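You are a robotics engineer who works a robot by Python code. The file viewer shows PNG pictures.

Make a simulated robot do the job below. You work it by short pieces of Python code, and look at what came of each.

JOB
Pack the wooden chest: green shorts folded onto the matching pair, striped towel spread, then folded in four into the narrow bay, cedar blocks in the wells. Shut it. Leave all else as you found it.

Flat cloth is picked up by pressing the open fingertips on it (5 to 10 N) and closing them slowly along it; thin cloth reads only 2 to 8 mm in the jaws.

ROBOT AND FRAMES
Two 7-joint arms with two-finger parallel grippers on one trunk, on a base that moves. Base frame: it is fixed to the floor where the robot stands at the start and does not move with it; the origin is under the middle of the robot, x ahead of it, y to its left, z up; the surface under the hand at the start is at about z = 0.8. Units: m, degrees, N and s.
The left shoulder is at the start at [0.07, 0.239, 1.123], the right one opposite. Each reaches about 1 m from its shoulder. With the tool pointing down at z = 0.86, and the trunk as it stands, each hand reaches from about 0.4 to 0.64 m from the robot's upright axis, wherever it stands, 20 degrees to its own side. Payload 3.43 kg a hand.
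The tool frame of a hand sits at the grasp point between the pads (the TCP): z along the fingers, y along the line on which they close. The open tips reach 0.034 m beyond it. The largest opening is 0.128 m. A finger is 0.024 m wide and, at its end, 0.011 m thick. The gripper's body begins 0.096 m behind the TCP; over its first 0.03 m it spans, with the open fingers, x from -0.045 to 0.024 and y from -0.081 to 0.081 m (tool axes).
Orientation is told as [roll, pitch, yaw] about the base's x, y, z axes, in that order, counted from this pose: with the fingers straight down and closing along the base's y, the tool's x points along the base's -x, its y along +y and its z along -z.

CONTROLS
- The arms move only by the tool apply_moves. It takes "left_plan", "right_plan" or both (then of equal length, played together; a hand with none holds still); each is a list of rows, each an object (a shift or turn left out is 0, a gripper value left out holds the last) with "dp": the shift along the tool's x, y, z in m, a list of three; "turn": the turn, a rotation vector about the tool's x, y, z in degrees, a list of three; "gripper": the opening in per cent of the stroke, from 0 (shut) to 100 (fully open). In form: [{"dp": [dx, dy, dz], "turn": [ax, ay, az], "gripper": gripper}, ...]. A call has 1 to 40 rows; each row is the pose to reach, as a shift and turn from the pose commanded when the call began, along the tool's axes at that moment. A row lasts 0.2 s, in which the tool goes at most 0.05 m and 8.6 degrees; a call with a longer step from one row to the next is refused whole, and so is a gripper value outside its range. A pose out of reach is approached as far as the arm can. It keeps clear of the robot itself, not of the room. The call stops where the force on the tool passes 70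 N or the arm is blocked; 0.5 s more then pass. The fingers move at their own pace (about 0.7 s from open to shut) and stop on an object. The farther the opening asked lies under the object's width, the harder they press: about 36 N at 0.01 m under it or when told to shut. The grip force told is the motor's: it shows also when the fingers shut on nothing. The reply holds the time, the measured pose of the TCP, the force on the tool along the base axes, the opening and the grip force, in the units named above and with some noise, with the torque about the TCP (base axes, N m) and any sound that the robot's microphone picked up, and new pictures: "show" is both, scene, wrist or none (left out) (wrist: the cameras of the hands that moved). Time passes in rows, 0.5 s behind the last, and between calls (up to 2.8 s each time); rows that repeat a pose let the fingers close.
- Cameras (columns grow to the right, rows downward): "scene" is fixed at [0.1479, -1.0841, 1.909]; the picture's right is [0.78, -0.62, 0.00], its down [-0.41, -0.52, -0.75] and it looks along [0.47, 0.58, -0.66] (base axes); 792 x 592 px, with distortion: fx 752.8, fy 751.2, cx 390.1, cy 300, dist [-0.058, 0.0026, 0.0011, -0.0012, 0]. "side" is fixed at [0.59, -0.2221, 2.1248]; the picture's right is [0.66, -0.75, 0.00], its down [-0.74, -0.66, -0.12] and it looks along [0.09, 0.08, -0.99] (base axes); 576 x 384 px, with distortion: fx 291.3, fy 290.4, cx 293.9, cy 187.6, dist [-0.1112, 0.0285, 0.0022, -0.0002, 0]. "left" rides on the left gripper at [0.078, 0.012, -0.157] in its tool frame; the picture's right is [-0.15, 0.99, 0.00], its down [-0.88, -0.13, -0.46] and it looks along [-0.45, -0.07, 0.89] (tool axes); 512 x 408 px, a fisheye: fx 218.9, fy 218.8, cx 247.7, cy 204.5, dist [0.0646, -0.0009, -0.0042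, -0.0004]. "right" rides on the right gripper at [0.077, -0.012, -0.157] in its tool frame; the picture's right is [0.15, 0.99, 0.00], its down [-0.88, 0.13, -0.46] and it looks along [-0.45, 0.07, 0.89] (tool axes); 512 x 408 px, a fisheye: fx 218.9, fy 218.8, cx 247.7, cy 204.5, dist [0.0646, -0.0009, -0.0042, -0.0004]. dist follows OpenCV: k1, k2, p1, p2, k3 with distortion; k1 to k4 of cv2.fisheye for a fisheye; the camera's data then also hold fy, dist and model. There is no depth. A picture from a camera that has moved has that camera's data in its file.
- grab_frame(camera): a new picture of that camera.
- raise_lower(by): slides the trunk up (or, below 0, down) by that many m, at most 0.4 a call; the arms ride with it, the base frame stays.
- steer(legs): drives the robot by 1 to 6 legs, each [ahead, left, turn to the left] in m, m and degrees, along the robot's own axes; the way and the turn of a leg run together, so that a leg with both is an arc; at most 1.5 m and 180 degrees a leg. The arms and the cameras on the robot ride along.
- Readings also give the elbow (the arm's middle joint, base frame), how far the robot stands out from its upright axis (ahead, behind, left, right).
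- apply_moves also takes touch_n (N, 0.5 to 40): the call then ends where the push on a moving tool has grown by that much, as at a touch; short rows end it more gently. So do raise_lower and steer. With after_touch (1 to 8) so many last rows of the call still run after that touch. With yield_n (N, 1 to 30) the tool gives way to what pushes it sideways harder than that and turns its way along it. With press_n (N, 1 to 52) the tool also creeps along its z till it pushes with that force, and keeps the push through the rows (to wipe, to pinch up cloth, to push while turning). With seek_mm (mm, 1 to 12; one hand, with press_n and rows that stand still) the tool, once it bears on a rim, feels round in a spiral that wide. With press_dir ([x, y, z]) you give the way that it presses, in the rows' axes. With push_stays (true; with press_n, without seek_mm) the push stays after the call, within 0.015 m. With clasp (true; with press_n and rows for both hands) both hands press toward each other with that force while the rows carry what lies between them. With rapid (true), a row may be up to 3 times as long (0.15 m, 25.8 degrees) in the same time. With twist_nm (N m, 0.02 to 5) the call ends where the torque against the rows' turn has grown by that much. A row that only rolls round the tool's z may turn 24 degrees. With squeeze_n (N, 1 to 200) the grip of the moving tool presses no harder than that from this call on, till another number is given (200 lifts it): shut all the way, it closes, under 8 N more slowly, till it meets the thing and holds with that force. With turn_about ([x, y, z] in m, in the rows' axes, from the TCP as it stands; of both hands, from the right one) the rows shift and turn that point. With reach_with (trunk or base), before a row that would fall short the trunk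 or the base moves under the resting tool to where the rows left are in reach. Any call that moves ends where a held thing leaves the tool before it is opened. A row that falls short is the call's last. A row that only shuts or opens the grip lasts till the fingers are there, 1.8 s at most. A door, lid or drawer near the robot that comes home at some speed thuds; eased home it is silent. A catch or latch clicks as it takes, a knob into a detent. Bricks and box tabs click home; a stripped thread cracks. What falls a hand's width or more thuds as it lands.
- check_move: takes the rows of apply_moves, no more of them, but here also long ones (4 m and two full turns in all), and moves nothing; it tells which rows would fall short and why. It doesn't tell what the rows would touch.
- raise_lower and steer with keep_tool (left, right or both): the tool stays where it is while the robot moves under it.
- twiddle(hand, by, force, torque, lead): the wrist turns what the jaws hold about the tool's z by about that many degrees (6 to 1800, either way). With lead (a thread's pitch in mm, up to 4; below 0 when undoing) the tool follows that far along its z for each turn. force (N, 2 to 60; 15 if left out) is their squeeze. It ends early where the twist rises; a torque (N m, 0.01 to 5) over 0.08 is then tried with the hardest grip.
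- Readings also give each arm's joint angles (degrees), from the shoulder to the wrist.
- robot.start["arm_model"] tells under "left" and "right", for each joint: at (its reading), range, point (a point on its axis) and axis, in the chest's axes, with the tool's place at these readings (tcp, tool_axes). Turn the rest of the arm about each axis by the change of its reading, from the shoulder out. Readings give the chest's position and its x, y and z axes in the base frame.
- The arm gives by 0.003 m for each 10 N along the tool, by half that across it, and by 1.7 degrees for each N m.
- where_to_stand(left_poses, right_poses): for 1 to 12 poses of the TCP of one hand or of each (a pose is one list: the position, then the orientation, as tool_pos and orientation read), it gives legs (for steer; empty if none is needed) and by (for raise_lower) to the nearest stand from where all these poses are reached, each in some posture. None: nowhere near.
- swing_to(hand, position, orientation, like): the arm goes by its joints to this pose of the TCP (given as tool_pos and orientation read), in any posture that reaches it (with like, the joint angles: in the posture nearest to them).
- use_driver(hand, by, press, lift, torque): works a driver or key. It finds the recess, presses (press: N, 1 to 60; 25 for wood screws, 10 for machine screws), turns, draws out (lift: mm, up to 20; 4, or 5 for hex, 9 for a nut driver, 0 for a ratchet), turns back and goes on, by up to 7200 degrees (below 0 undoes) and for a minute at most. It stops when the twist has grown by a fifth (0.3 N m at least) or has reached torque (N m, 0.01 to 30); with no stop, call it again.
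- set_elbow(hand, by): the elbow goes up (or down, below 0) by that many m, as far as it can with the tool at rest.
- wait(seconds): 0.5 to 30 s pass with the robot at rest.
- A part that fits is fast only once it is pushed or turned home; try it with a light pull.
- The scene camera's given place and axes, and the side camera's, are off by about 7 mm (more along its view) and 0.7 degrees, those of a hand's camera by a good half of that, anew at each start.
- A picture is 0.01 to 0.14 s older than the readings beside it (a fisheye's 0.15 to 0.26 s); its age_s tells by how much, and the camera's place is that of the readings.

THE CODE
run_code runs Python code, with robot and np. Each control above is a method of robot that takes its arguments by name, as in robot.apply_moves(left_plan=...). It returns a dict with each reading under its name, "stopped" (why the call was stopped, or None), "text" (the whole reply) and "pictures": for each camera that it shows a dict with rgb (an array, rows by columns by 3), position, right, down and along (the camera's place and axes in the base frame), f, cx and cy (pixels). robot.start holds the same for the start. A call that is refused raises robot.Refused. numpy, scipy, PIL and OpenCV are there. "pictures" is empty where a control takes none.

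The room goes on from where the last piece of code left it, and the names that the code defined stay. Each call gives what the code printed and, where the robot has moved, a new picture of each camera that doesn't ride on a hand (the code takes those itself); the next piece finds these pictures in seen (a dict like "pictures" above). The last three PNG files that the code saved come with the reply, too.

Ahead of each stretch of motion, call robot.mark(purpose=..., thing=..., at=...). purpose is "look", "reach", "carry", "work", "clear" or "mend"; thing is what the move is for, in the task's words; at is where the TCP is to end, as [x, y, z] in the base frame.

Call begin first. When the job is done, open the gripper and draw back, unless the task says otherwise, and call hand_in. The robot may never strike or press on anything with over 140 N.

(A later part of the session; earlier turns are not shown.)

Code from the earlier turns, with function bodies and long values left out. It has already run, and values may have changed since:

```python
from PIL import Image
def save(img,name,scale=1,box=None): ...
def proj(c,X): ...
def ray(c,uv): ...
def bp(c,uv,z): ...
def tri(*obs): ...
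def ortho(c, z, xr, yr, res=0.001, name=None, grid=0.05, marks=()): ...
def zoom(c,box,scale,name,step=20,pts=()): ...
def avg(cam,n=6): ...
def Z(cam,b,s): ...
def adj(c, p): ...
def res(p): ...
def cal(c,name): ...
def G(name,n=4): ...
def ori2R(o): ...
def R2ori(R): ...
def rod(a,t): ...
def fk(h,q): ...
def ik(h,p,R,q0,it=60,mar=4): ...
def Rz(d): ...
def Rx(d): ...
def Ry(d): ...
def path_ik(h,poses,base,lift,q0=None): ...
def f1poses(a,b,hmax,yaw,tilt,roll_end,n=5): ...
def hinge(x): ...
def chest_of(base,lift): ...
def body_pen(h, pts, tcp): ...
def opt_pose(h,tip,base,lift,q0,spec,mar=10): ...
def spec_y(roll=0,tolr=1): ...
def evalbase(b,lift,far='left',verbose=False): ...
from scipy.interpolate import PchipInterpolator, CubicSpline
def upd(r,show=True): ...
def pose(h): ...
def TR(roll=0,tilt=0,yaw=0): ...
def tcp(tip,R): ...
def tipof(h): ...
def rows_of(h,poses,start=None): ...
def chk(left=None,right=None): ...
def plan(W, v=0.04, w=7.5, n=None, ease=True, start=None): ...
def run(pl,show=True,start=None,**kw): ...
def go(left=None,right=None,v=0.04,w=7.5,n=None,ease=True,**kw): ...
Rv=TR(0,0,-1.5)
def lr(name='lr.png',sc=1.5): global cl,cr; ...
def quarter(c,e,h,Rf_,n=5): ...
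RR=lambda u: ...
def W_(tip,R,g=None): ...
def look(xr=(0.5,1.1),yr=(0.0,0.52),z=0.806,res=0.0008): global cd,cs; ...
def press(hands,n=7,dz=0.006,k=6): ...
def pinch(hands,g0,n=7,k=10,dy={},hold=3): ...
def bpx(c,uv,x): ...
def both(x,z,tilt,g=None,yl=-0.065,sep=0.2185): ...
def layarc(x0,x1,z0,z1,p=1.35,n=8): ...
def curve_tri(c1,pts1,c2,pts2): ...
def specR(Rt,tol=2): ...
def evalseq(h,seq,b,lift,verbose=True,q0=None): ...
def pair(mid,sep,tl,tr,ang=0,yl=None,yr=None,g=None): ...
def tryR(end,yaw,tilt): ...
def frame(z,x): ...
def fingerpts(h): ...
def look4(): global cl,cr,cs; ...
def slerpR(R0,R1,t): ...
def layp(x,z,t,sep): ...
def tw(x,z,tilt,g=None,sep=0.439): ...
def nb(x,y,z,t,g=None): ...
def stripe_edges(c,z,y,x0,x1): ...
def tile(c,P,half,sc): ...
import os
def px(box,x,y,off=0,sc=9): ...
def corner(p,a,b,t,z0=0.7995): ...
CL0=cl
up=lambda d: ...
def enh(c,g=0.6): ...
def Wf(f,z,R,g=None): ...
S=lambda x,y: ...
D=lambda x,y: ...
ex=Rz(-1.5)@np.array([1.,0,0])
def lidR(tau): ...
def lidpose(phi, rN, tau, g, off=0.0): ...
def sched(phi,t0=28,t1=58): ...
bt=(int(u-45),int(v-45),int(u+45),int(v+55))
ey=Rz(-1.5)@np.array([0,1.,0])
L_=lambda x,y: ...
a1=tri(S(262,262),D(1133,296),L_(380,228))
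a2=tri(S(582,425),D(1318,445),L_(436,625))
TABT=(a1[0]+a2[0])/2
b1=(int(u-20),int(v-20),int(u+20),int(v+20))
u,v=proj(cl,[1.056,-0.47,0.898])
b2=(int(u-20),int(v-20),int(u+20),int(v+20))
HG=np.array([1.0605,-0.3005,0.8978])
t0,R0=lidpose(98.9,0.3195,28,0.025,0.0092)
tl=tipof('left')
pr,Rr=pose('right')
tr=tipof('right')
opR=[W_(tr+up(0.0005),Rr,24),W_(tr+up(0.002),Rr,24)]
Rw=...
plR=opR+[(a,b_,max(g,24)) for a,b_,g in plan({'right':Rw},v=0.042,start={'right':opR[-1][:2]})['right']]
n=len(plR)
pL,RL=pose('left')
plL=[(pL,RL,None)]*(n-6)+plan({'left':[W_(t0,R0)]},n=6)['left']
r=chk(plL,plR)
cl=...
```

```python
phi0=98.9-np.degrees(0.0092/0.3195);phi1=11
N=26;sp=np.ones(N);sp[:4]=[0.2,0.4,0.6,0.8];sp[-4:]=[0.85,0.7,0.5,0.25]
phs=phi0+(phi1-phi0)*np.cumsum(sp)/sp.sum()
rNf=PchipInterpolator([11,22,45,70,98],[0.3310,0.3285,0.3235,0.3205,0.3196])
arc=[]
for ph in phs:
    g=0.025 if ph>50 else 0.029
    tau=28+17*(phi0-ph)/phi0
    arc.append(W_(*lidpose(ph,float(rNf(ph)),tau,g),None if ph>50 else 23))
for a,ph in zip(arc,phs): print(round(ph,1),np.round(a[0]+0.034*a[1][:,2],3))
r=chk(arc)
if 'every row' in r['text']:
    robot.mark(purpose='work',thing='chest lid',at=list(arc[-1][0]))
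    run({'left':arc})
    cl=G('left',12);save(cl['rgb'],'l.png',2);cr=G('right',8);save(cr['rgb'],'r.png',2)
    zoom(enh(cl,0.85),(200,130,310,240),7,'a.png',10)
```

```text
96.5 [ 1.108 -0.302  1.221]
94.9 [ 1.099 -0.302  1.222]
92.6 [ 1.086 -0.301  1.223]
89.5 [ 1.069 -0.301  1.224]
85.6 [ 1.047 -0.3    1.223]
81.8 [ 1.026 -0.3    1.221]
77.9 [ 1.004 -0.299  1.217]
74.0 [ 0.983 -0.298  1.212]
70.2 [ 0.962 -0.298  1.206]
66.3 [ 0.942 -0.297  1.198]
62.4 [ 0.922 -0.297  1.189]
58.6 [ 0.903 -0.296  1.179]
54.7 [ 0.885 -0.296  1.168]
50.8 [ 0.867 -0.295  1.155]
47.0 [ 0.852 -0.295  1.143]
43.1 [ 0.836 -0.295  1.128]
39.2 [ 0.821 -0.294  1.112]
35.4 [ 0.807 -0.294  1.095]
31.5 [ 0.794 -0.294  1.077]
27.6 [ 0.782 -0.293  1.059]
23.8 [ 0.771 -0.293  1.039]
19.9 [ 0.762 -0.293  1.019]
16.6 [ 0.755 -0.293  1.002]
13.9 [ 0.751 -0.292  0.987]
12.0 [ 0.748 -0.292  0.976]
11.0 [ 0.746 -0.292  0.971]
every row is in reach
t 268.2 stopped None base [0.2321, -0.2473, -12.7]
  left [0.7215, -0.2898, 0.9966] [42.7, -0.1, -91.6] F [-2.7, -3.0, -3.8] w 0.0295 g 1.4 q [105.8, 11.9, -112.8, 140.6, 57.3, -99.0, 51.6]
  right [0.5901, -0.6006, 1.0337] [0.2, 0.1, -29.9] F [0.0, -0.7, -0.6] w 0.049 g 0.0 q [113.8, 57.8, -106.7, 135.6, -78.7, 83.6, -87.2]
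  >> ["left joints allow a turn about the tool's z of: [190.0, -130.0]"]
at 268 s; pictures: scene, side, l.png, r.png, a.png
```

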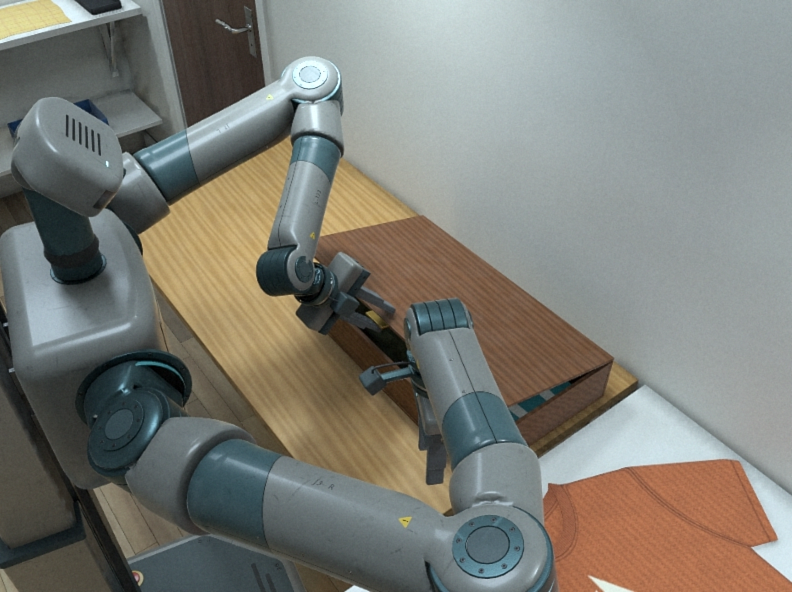

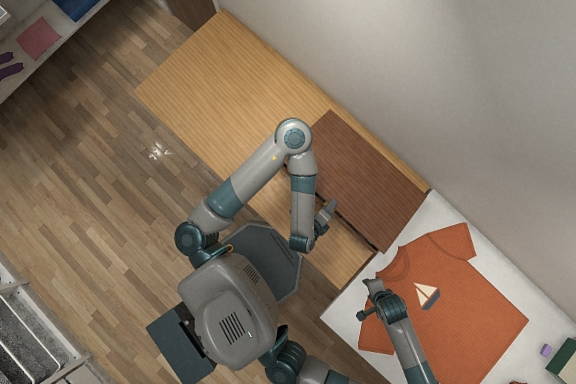

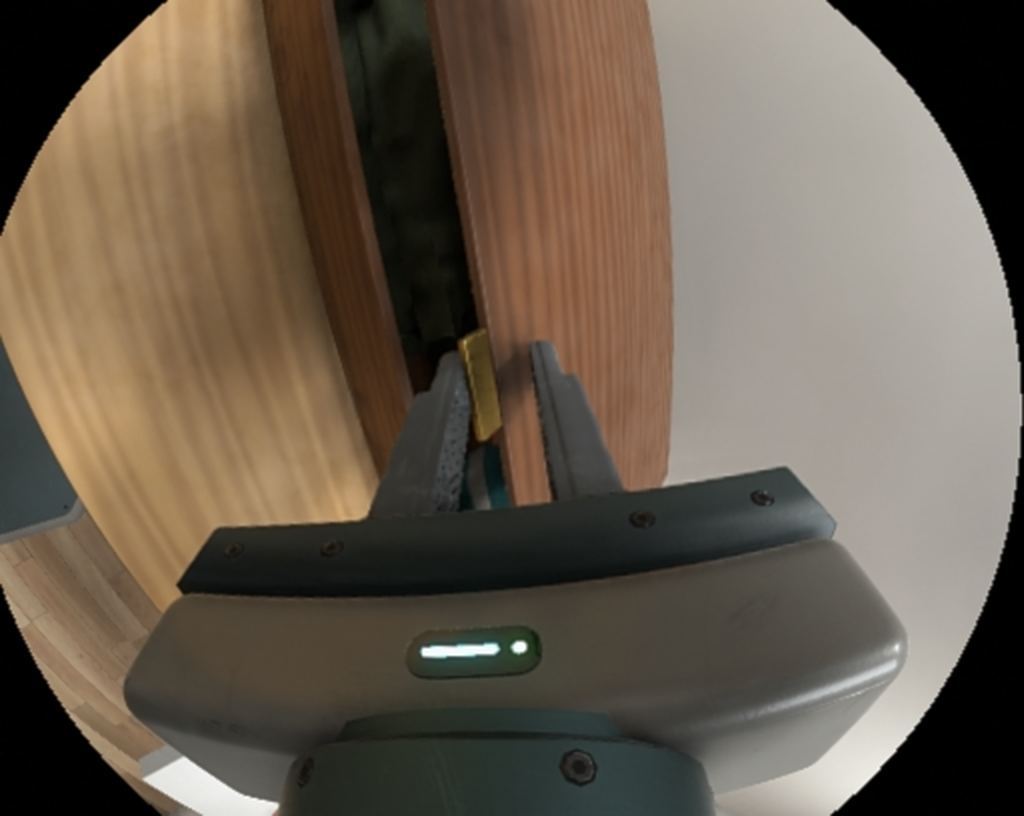

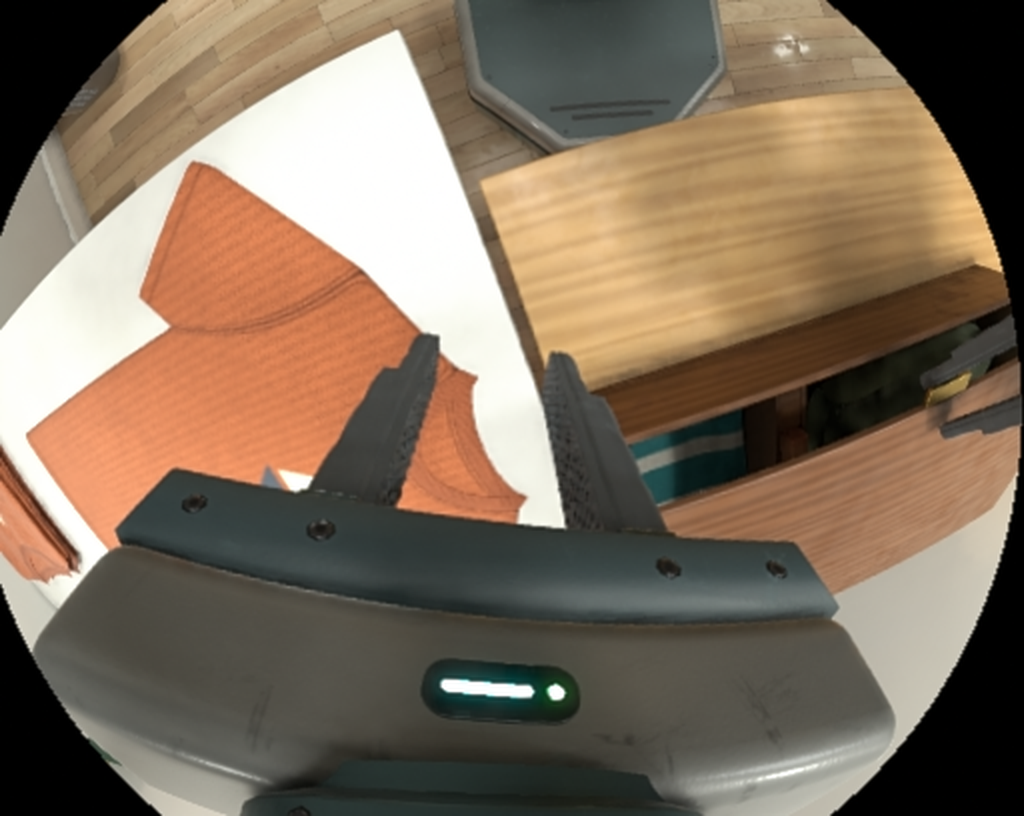

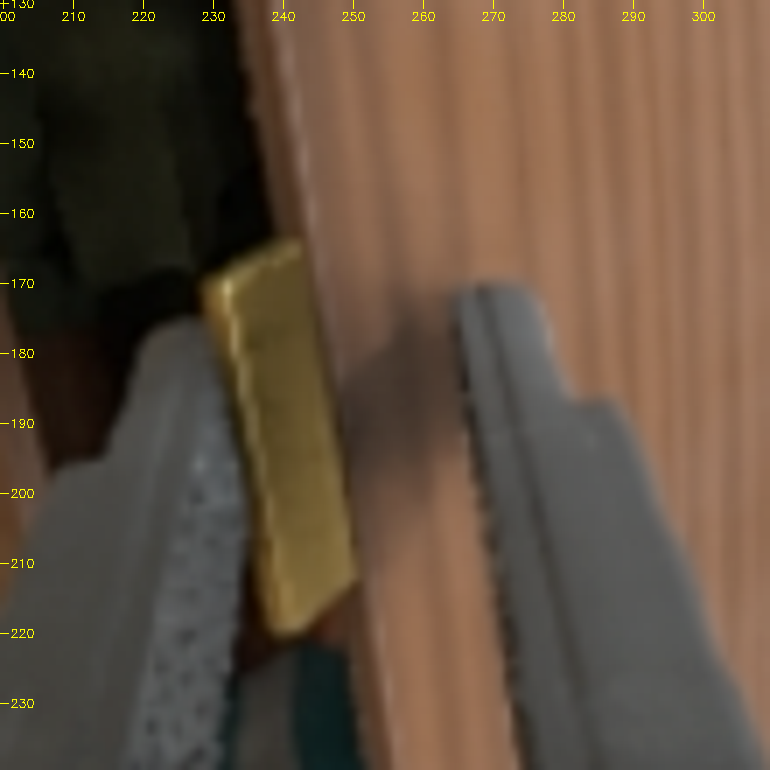

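```python
bz=(200,130,310,240)
def onplane(c,uv,n,d0):
    o=np.array(c['position']);r_=ray(c,uv);r_=np.array(r_[1]) if isinstance(r_,tuple) else np.array(r_)
    return o+r_*((d0-o@n)/(r_@n))
yc=TABT@ey
pol=lambda P:(round(float(np.hypot((P-HG)@ex,P[2]-HG[2])),4),round(float(np.degrees(np.arctan2(P[2]-HG[2],-(P-HG)@ex))),2),round(float((P-HG)@ex),4),round(float(P[2]),4))
for nm,xy,s in (('low+y',(200,285),1),('up+y',(228,283),1),('up-y',(288,634),-1),('base+y',(299,238),1),('base-y',(357,578),-1)):
    P=onplane(cl,px(bz,*xy,0,7),ey,yc+s*0.025);print(nm,P.round(4),pol(P))
p,R=pose('left');tl=tipof('left');Nn=tl-R[:,1]*0.01475;print('N',Nn,pol(Nn))
ortho(enh(cl,0.7),0.896,(0.69,0.77),(-0.32,-0.10),0.0002,'t.png',grid=0.01)
ortho(enh(cr,0.7),0.896,(0.69,0.77),(-0.50,-0.22),0.00025,'a.png',grid=0.01)
print(cl['position'],cr['position'])
```

```text
low+y [ 0.7191 -0.2665  0.9777] (0.3514, 13.15, -0.3422, 0.9777)
up+y [ 0.7211 -0.2666  0.9807] (0.3501, 13.7, -0.3402, 0.9807)
up-y [ 0.7202 -0.3166  0.9786] (0.3492, 13.38, -0.3397, 0.9786)
base+y [ 0.7368 -0.267   0.9756] (0.3337, 13.49, -0.3245, 0.9756)
base-y [ 0.7358 -0.317   0.9755] (0.3333, 13.49, -0.3241, 0.9755)
N [ 0.7337 -0.2902  0.9616] (0.3331, 11.04, -0.3269, 0.9616)
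[ 0.6217 -0.2092  1.1224] [ 0.5205 -0.5727  1.189 ]
at 268 s; pictures: t.png, a.png
```

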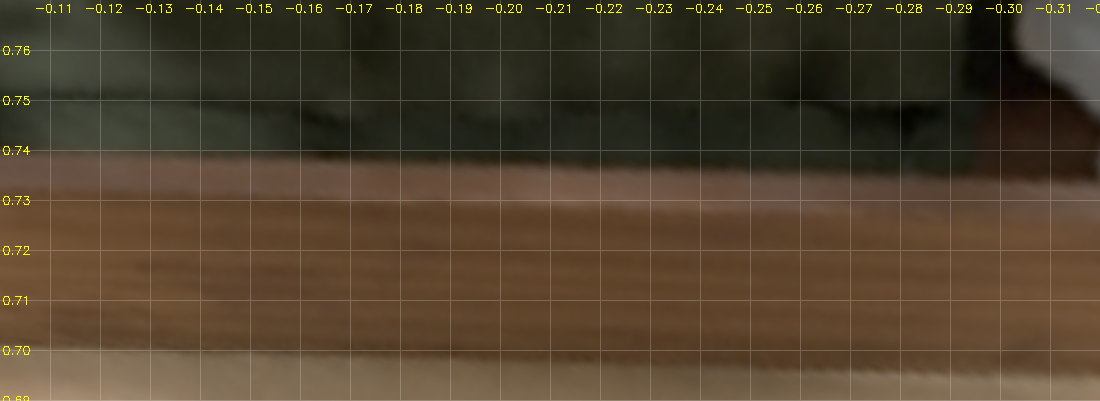

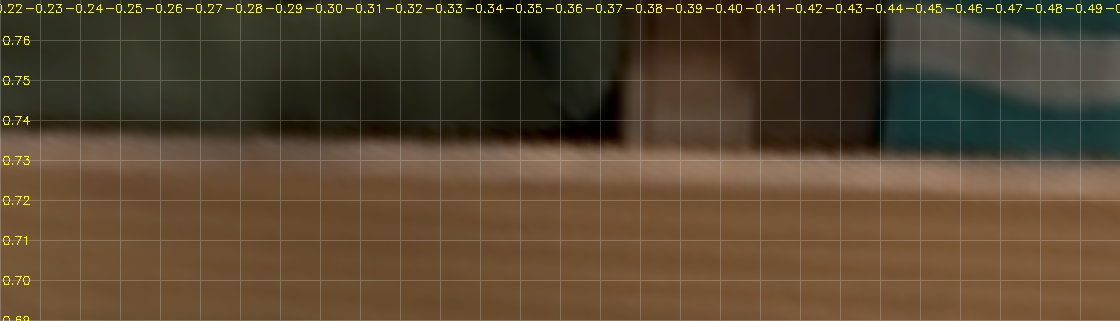

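```python
g=0.0295
def Npose(rx,z,tau=43.5):
    Nq=HG-rx*ex;Nq=np.array([Nq[0],Nq[1],z]);R=lidR(tau)
    return W_(Nq+R[:,1]*g/2,R)
seqN=[(0.3287,0.9575),(0.3315,0.9495),(0.3345,0.940),(0.3370,0.930),(0.3390,0.921),(0.3400,0.913),(0.3404,0.9065),(0.3405,0.9015),(0.3405,0.8975),(0.3405,0.8943),(0.3405,0.8915),(0.3405,0.889),(0.3405,0.8865),(0.3405,0.8845)]
rows=[Npose(*s) for s in seqN]
r=chk(rows)
if 'every row' in r['text']:
    robot.mark(purpose='work',thing='chest lid',at=list(rows[-1][0]))
    run({'left':rows})
    cl=G('left',10);save(cl['rgb'],'l.png',2);cr=G('right',8);save(cr['rgb'],'r.png',2)
    zoom(enh(cl,0.85),(200,130,310,240),7,'a.png',10)
```

```text
every row is in reach
t 271.7 stopped None base [0.2322, -0.2473, -12.7]
  left [0.7077, -0.2909, 0.9201] [43.8, 0.2, -91.6] F [-1.2, -2.6, 0.7] w 0.0295 g 0.8 q [96.5, 7.5, -120.8, 139.0, 46.5, -102.9, 57.4]
  right [0.59, -0.6006, 1.0337] [0.2, 0.1, -29.9] F [0.1, -0.5, -0.7] w 0.049 g 0.0 q [113.8, 57.8, -106.7, 135.7, -78.7, 83.6, -87.2]
  >> ["left joints allow a turn about the tool's z of: [260.0, -130.0]"]
at 272 s; pictures: scene, side, l.png, r.png, a.png
```

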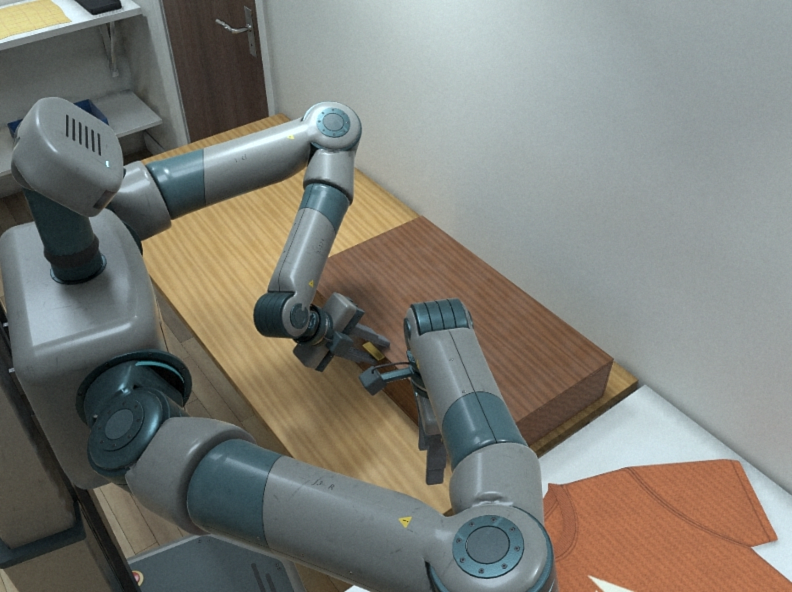

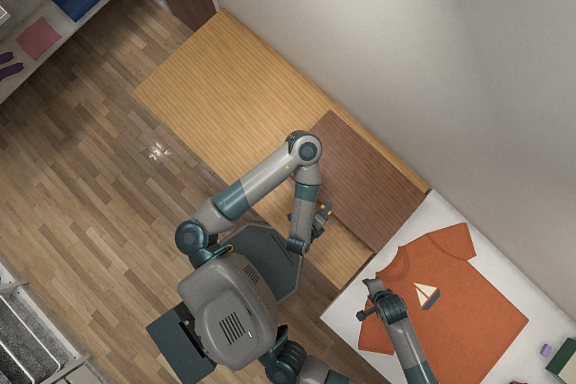

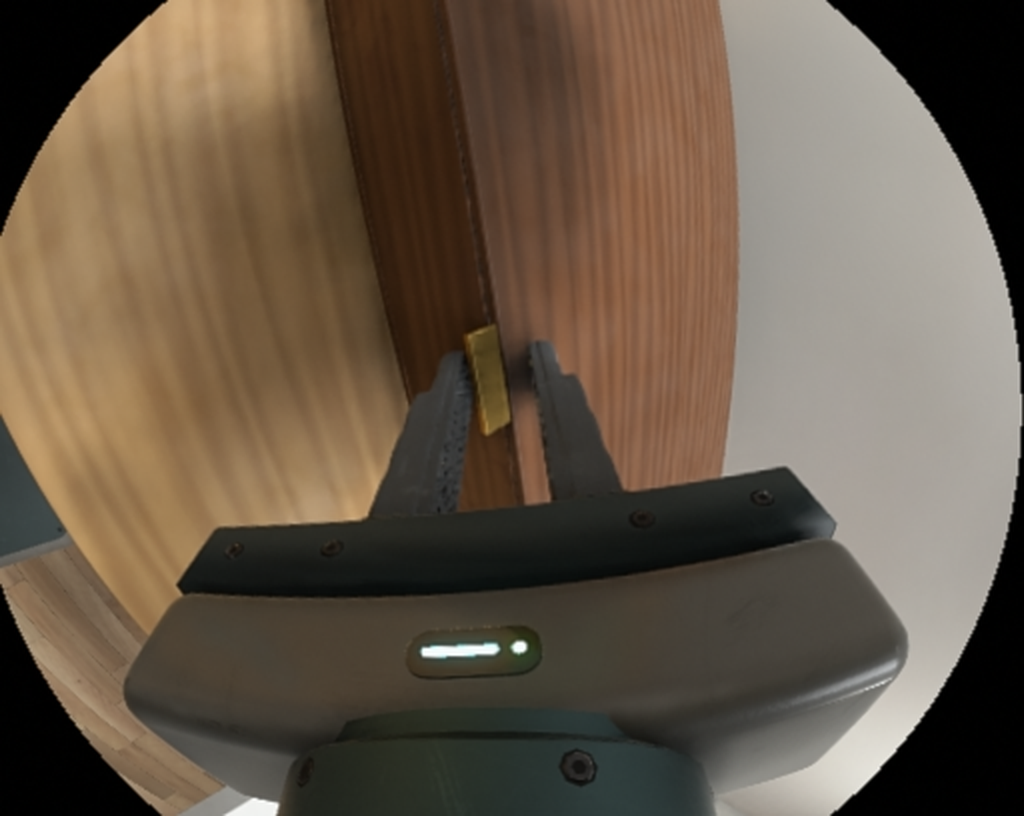

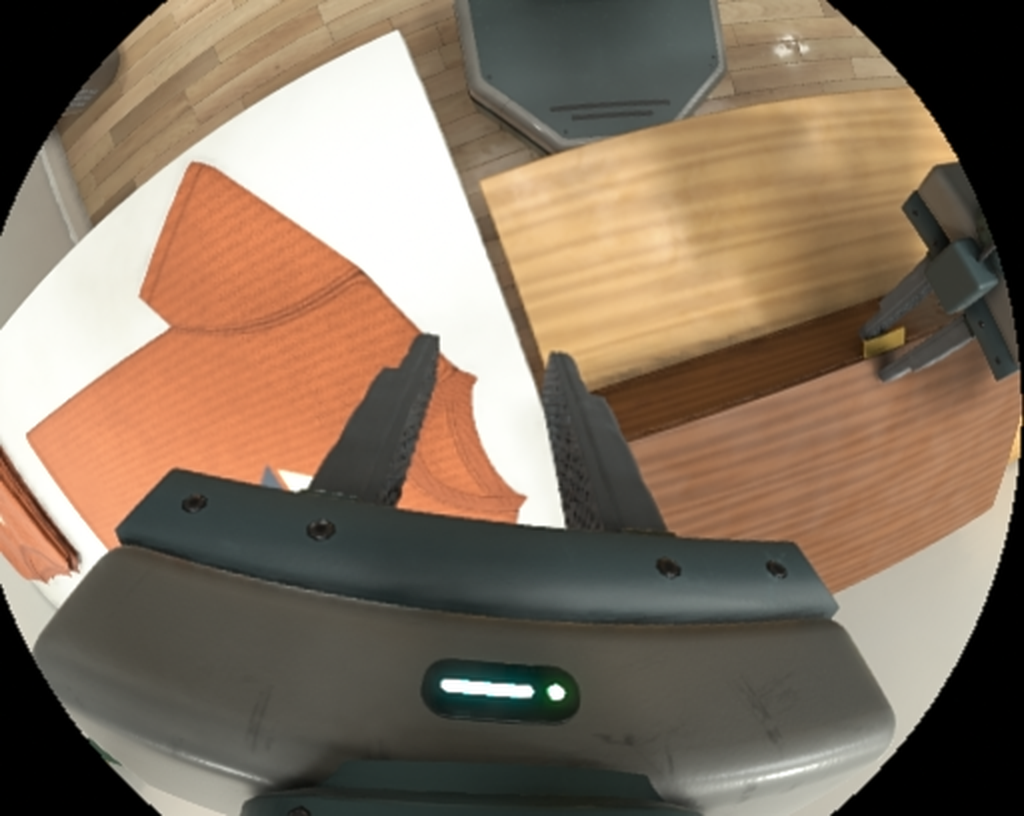

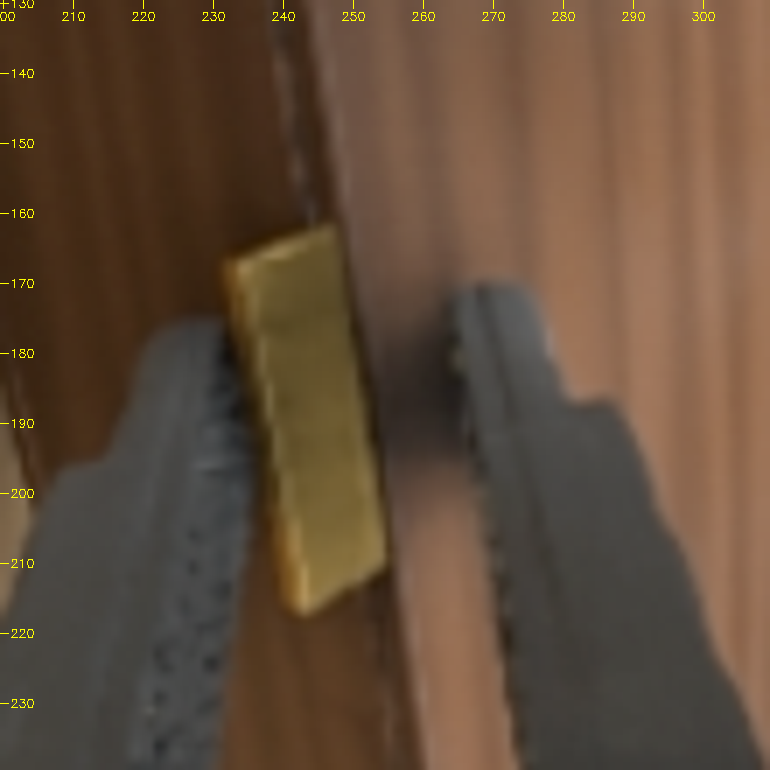

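```python
tl=tipof('left');pr,Rr=pose('right')
Lw=[W_(tl+np.array([-0.022,0.0005,0.006]),lidR(42),36),W_([0.675,-0.28,0.94],lidR(31),55),W_([0.645,-0.255,1.0],lidR(14),75),W_([0.63,-0.24,1.04],lidR(3),80)]
pl=plan({'left':Lw},v=0.03,w=6)
n=len(pl['left']);pl['right']=[(pr,Rr,38+(80-38)*(i+1)/n) for i in range(n)]
for a in pl['left']: print(np.round(a[0]+0.034*a[1][:,2],3),round(a[2]))
r=chk(pl['left'],pl['right'])
if 'every row' in r['text']:
    robot.mark(purpose='clear',thing='wooden chest',at=list(pl['left'][-1][0]))
    run(pl)
    lr();cs=G('scene',8);zoom(enh(cs,0.8),(280,190,660,500),3,'zs.png',40)
```

```text
[ 0.717 -0.291  0.898] 31
[ 0.699 -0.29   0.909] 41
[ 0.681 -0.283  0.931] 51
[ 0.668 -0.276  0.952] 59
[ 0.657 -0.267  0.972] 66
[ 0.648 -0.258  0.993] 73
[ 0.639 -0.25   1.014] 77
[ 0.633 -0.243  1.03 ] 79
[ 0.63 -0.24  1.04] 80
every row is in reach
t 274.2 stopped None base [0.2321, -0.2473, -12.7]
  left [0.6288, -0.2401, 1.0733] [3.0, -0.3, -91.6] F [0.2, -0.7, 0.0] w 0.1026 g 0.0 q [111.1, 29.3, -92.1, 137.3, 105.6, -83.4, 27.7]
  right [0.5896, -0.6002, 1.0341] [-0.1, 0.2, -29.9] F [-0.6, -0.5, -0.2] w 0.102 g 0.0 q [114.0, 57.7, -106.5, 135.6, -78.3, 83.9, -87.3]
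  >> ["left joints allow a turn about the tool's z of: [200.0, -150.0]", "right joints allow a turn about the tool's z of: [260.0, -80.0]"]
at 274 s; pictures: scene, side, lr.png, zs.png
```

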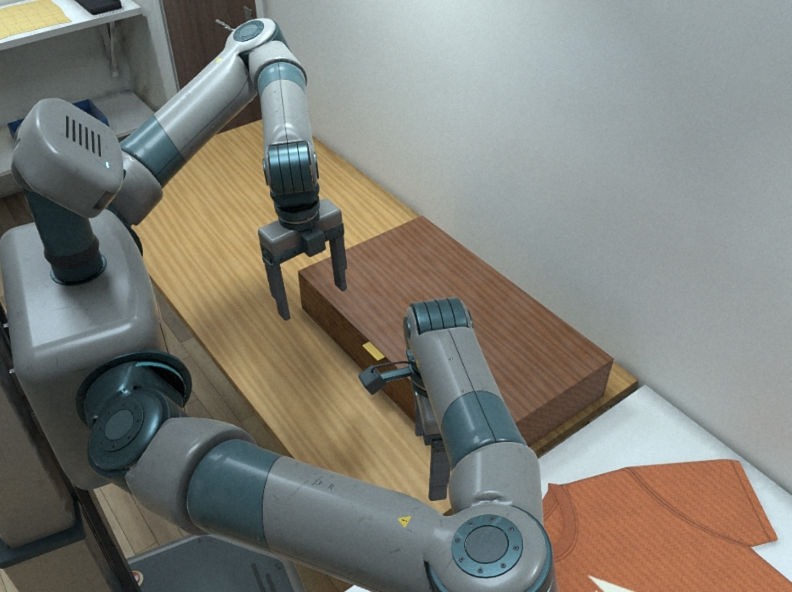

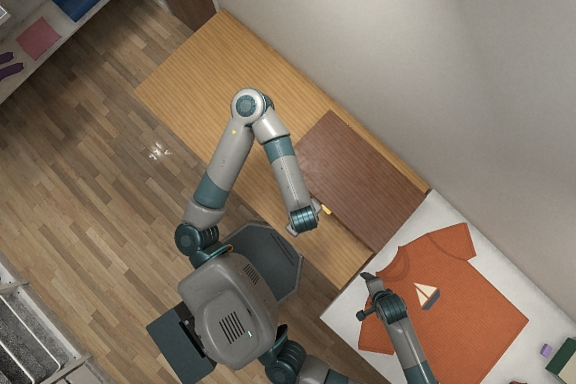

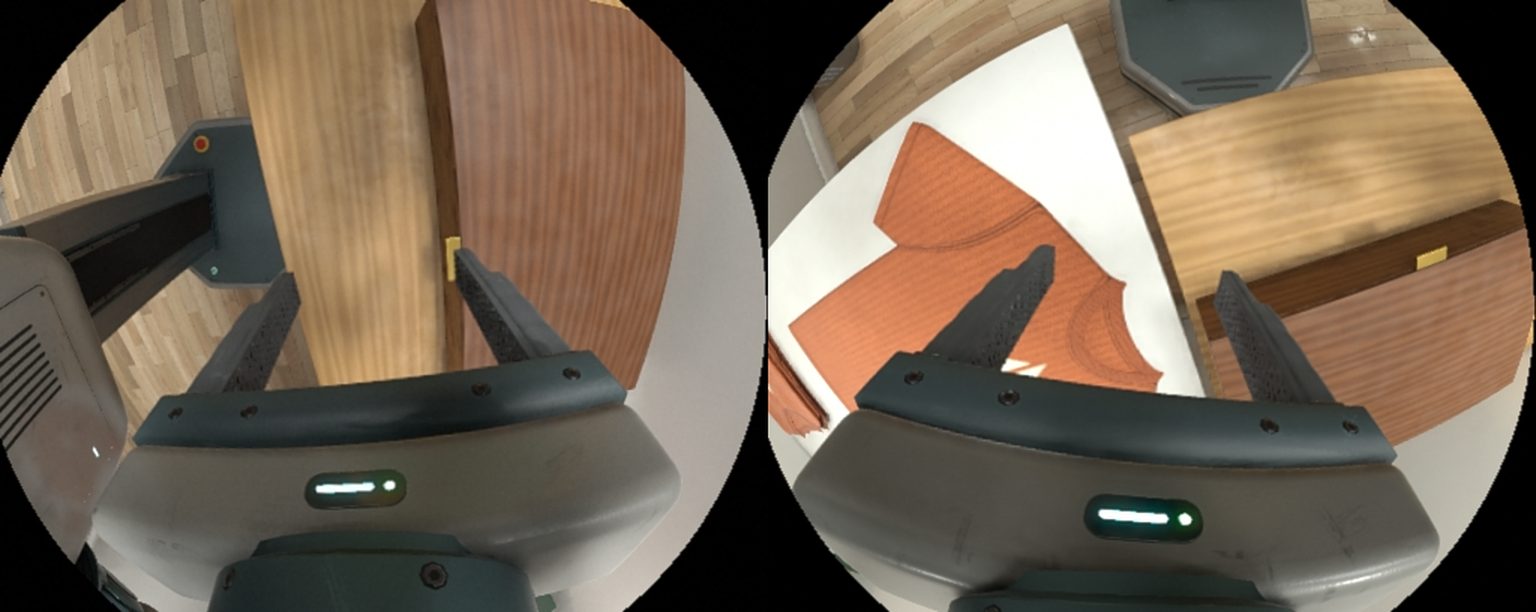

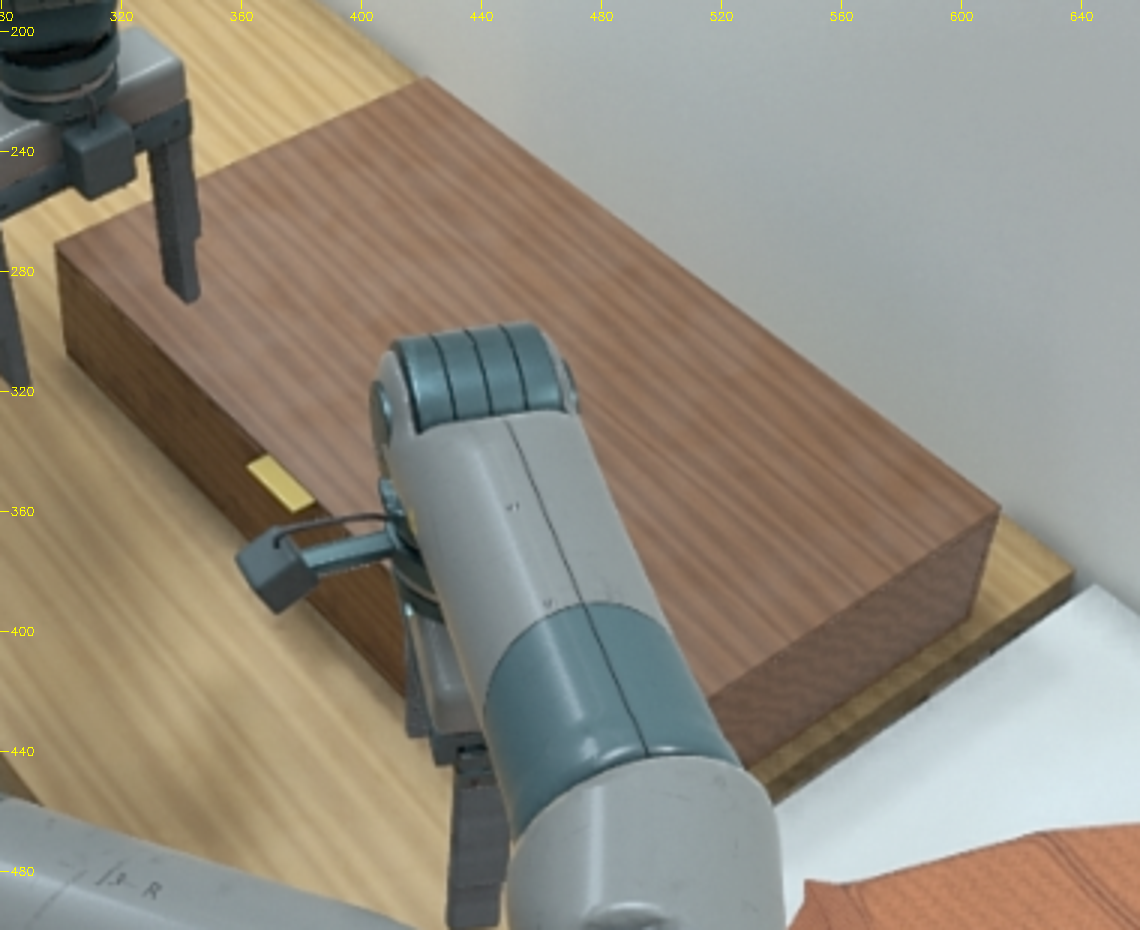

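Request:
hand_in()

```text
Handed in.
```

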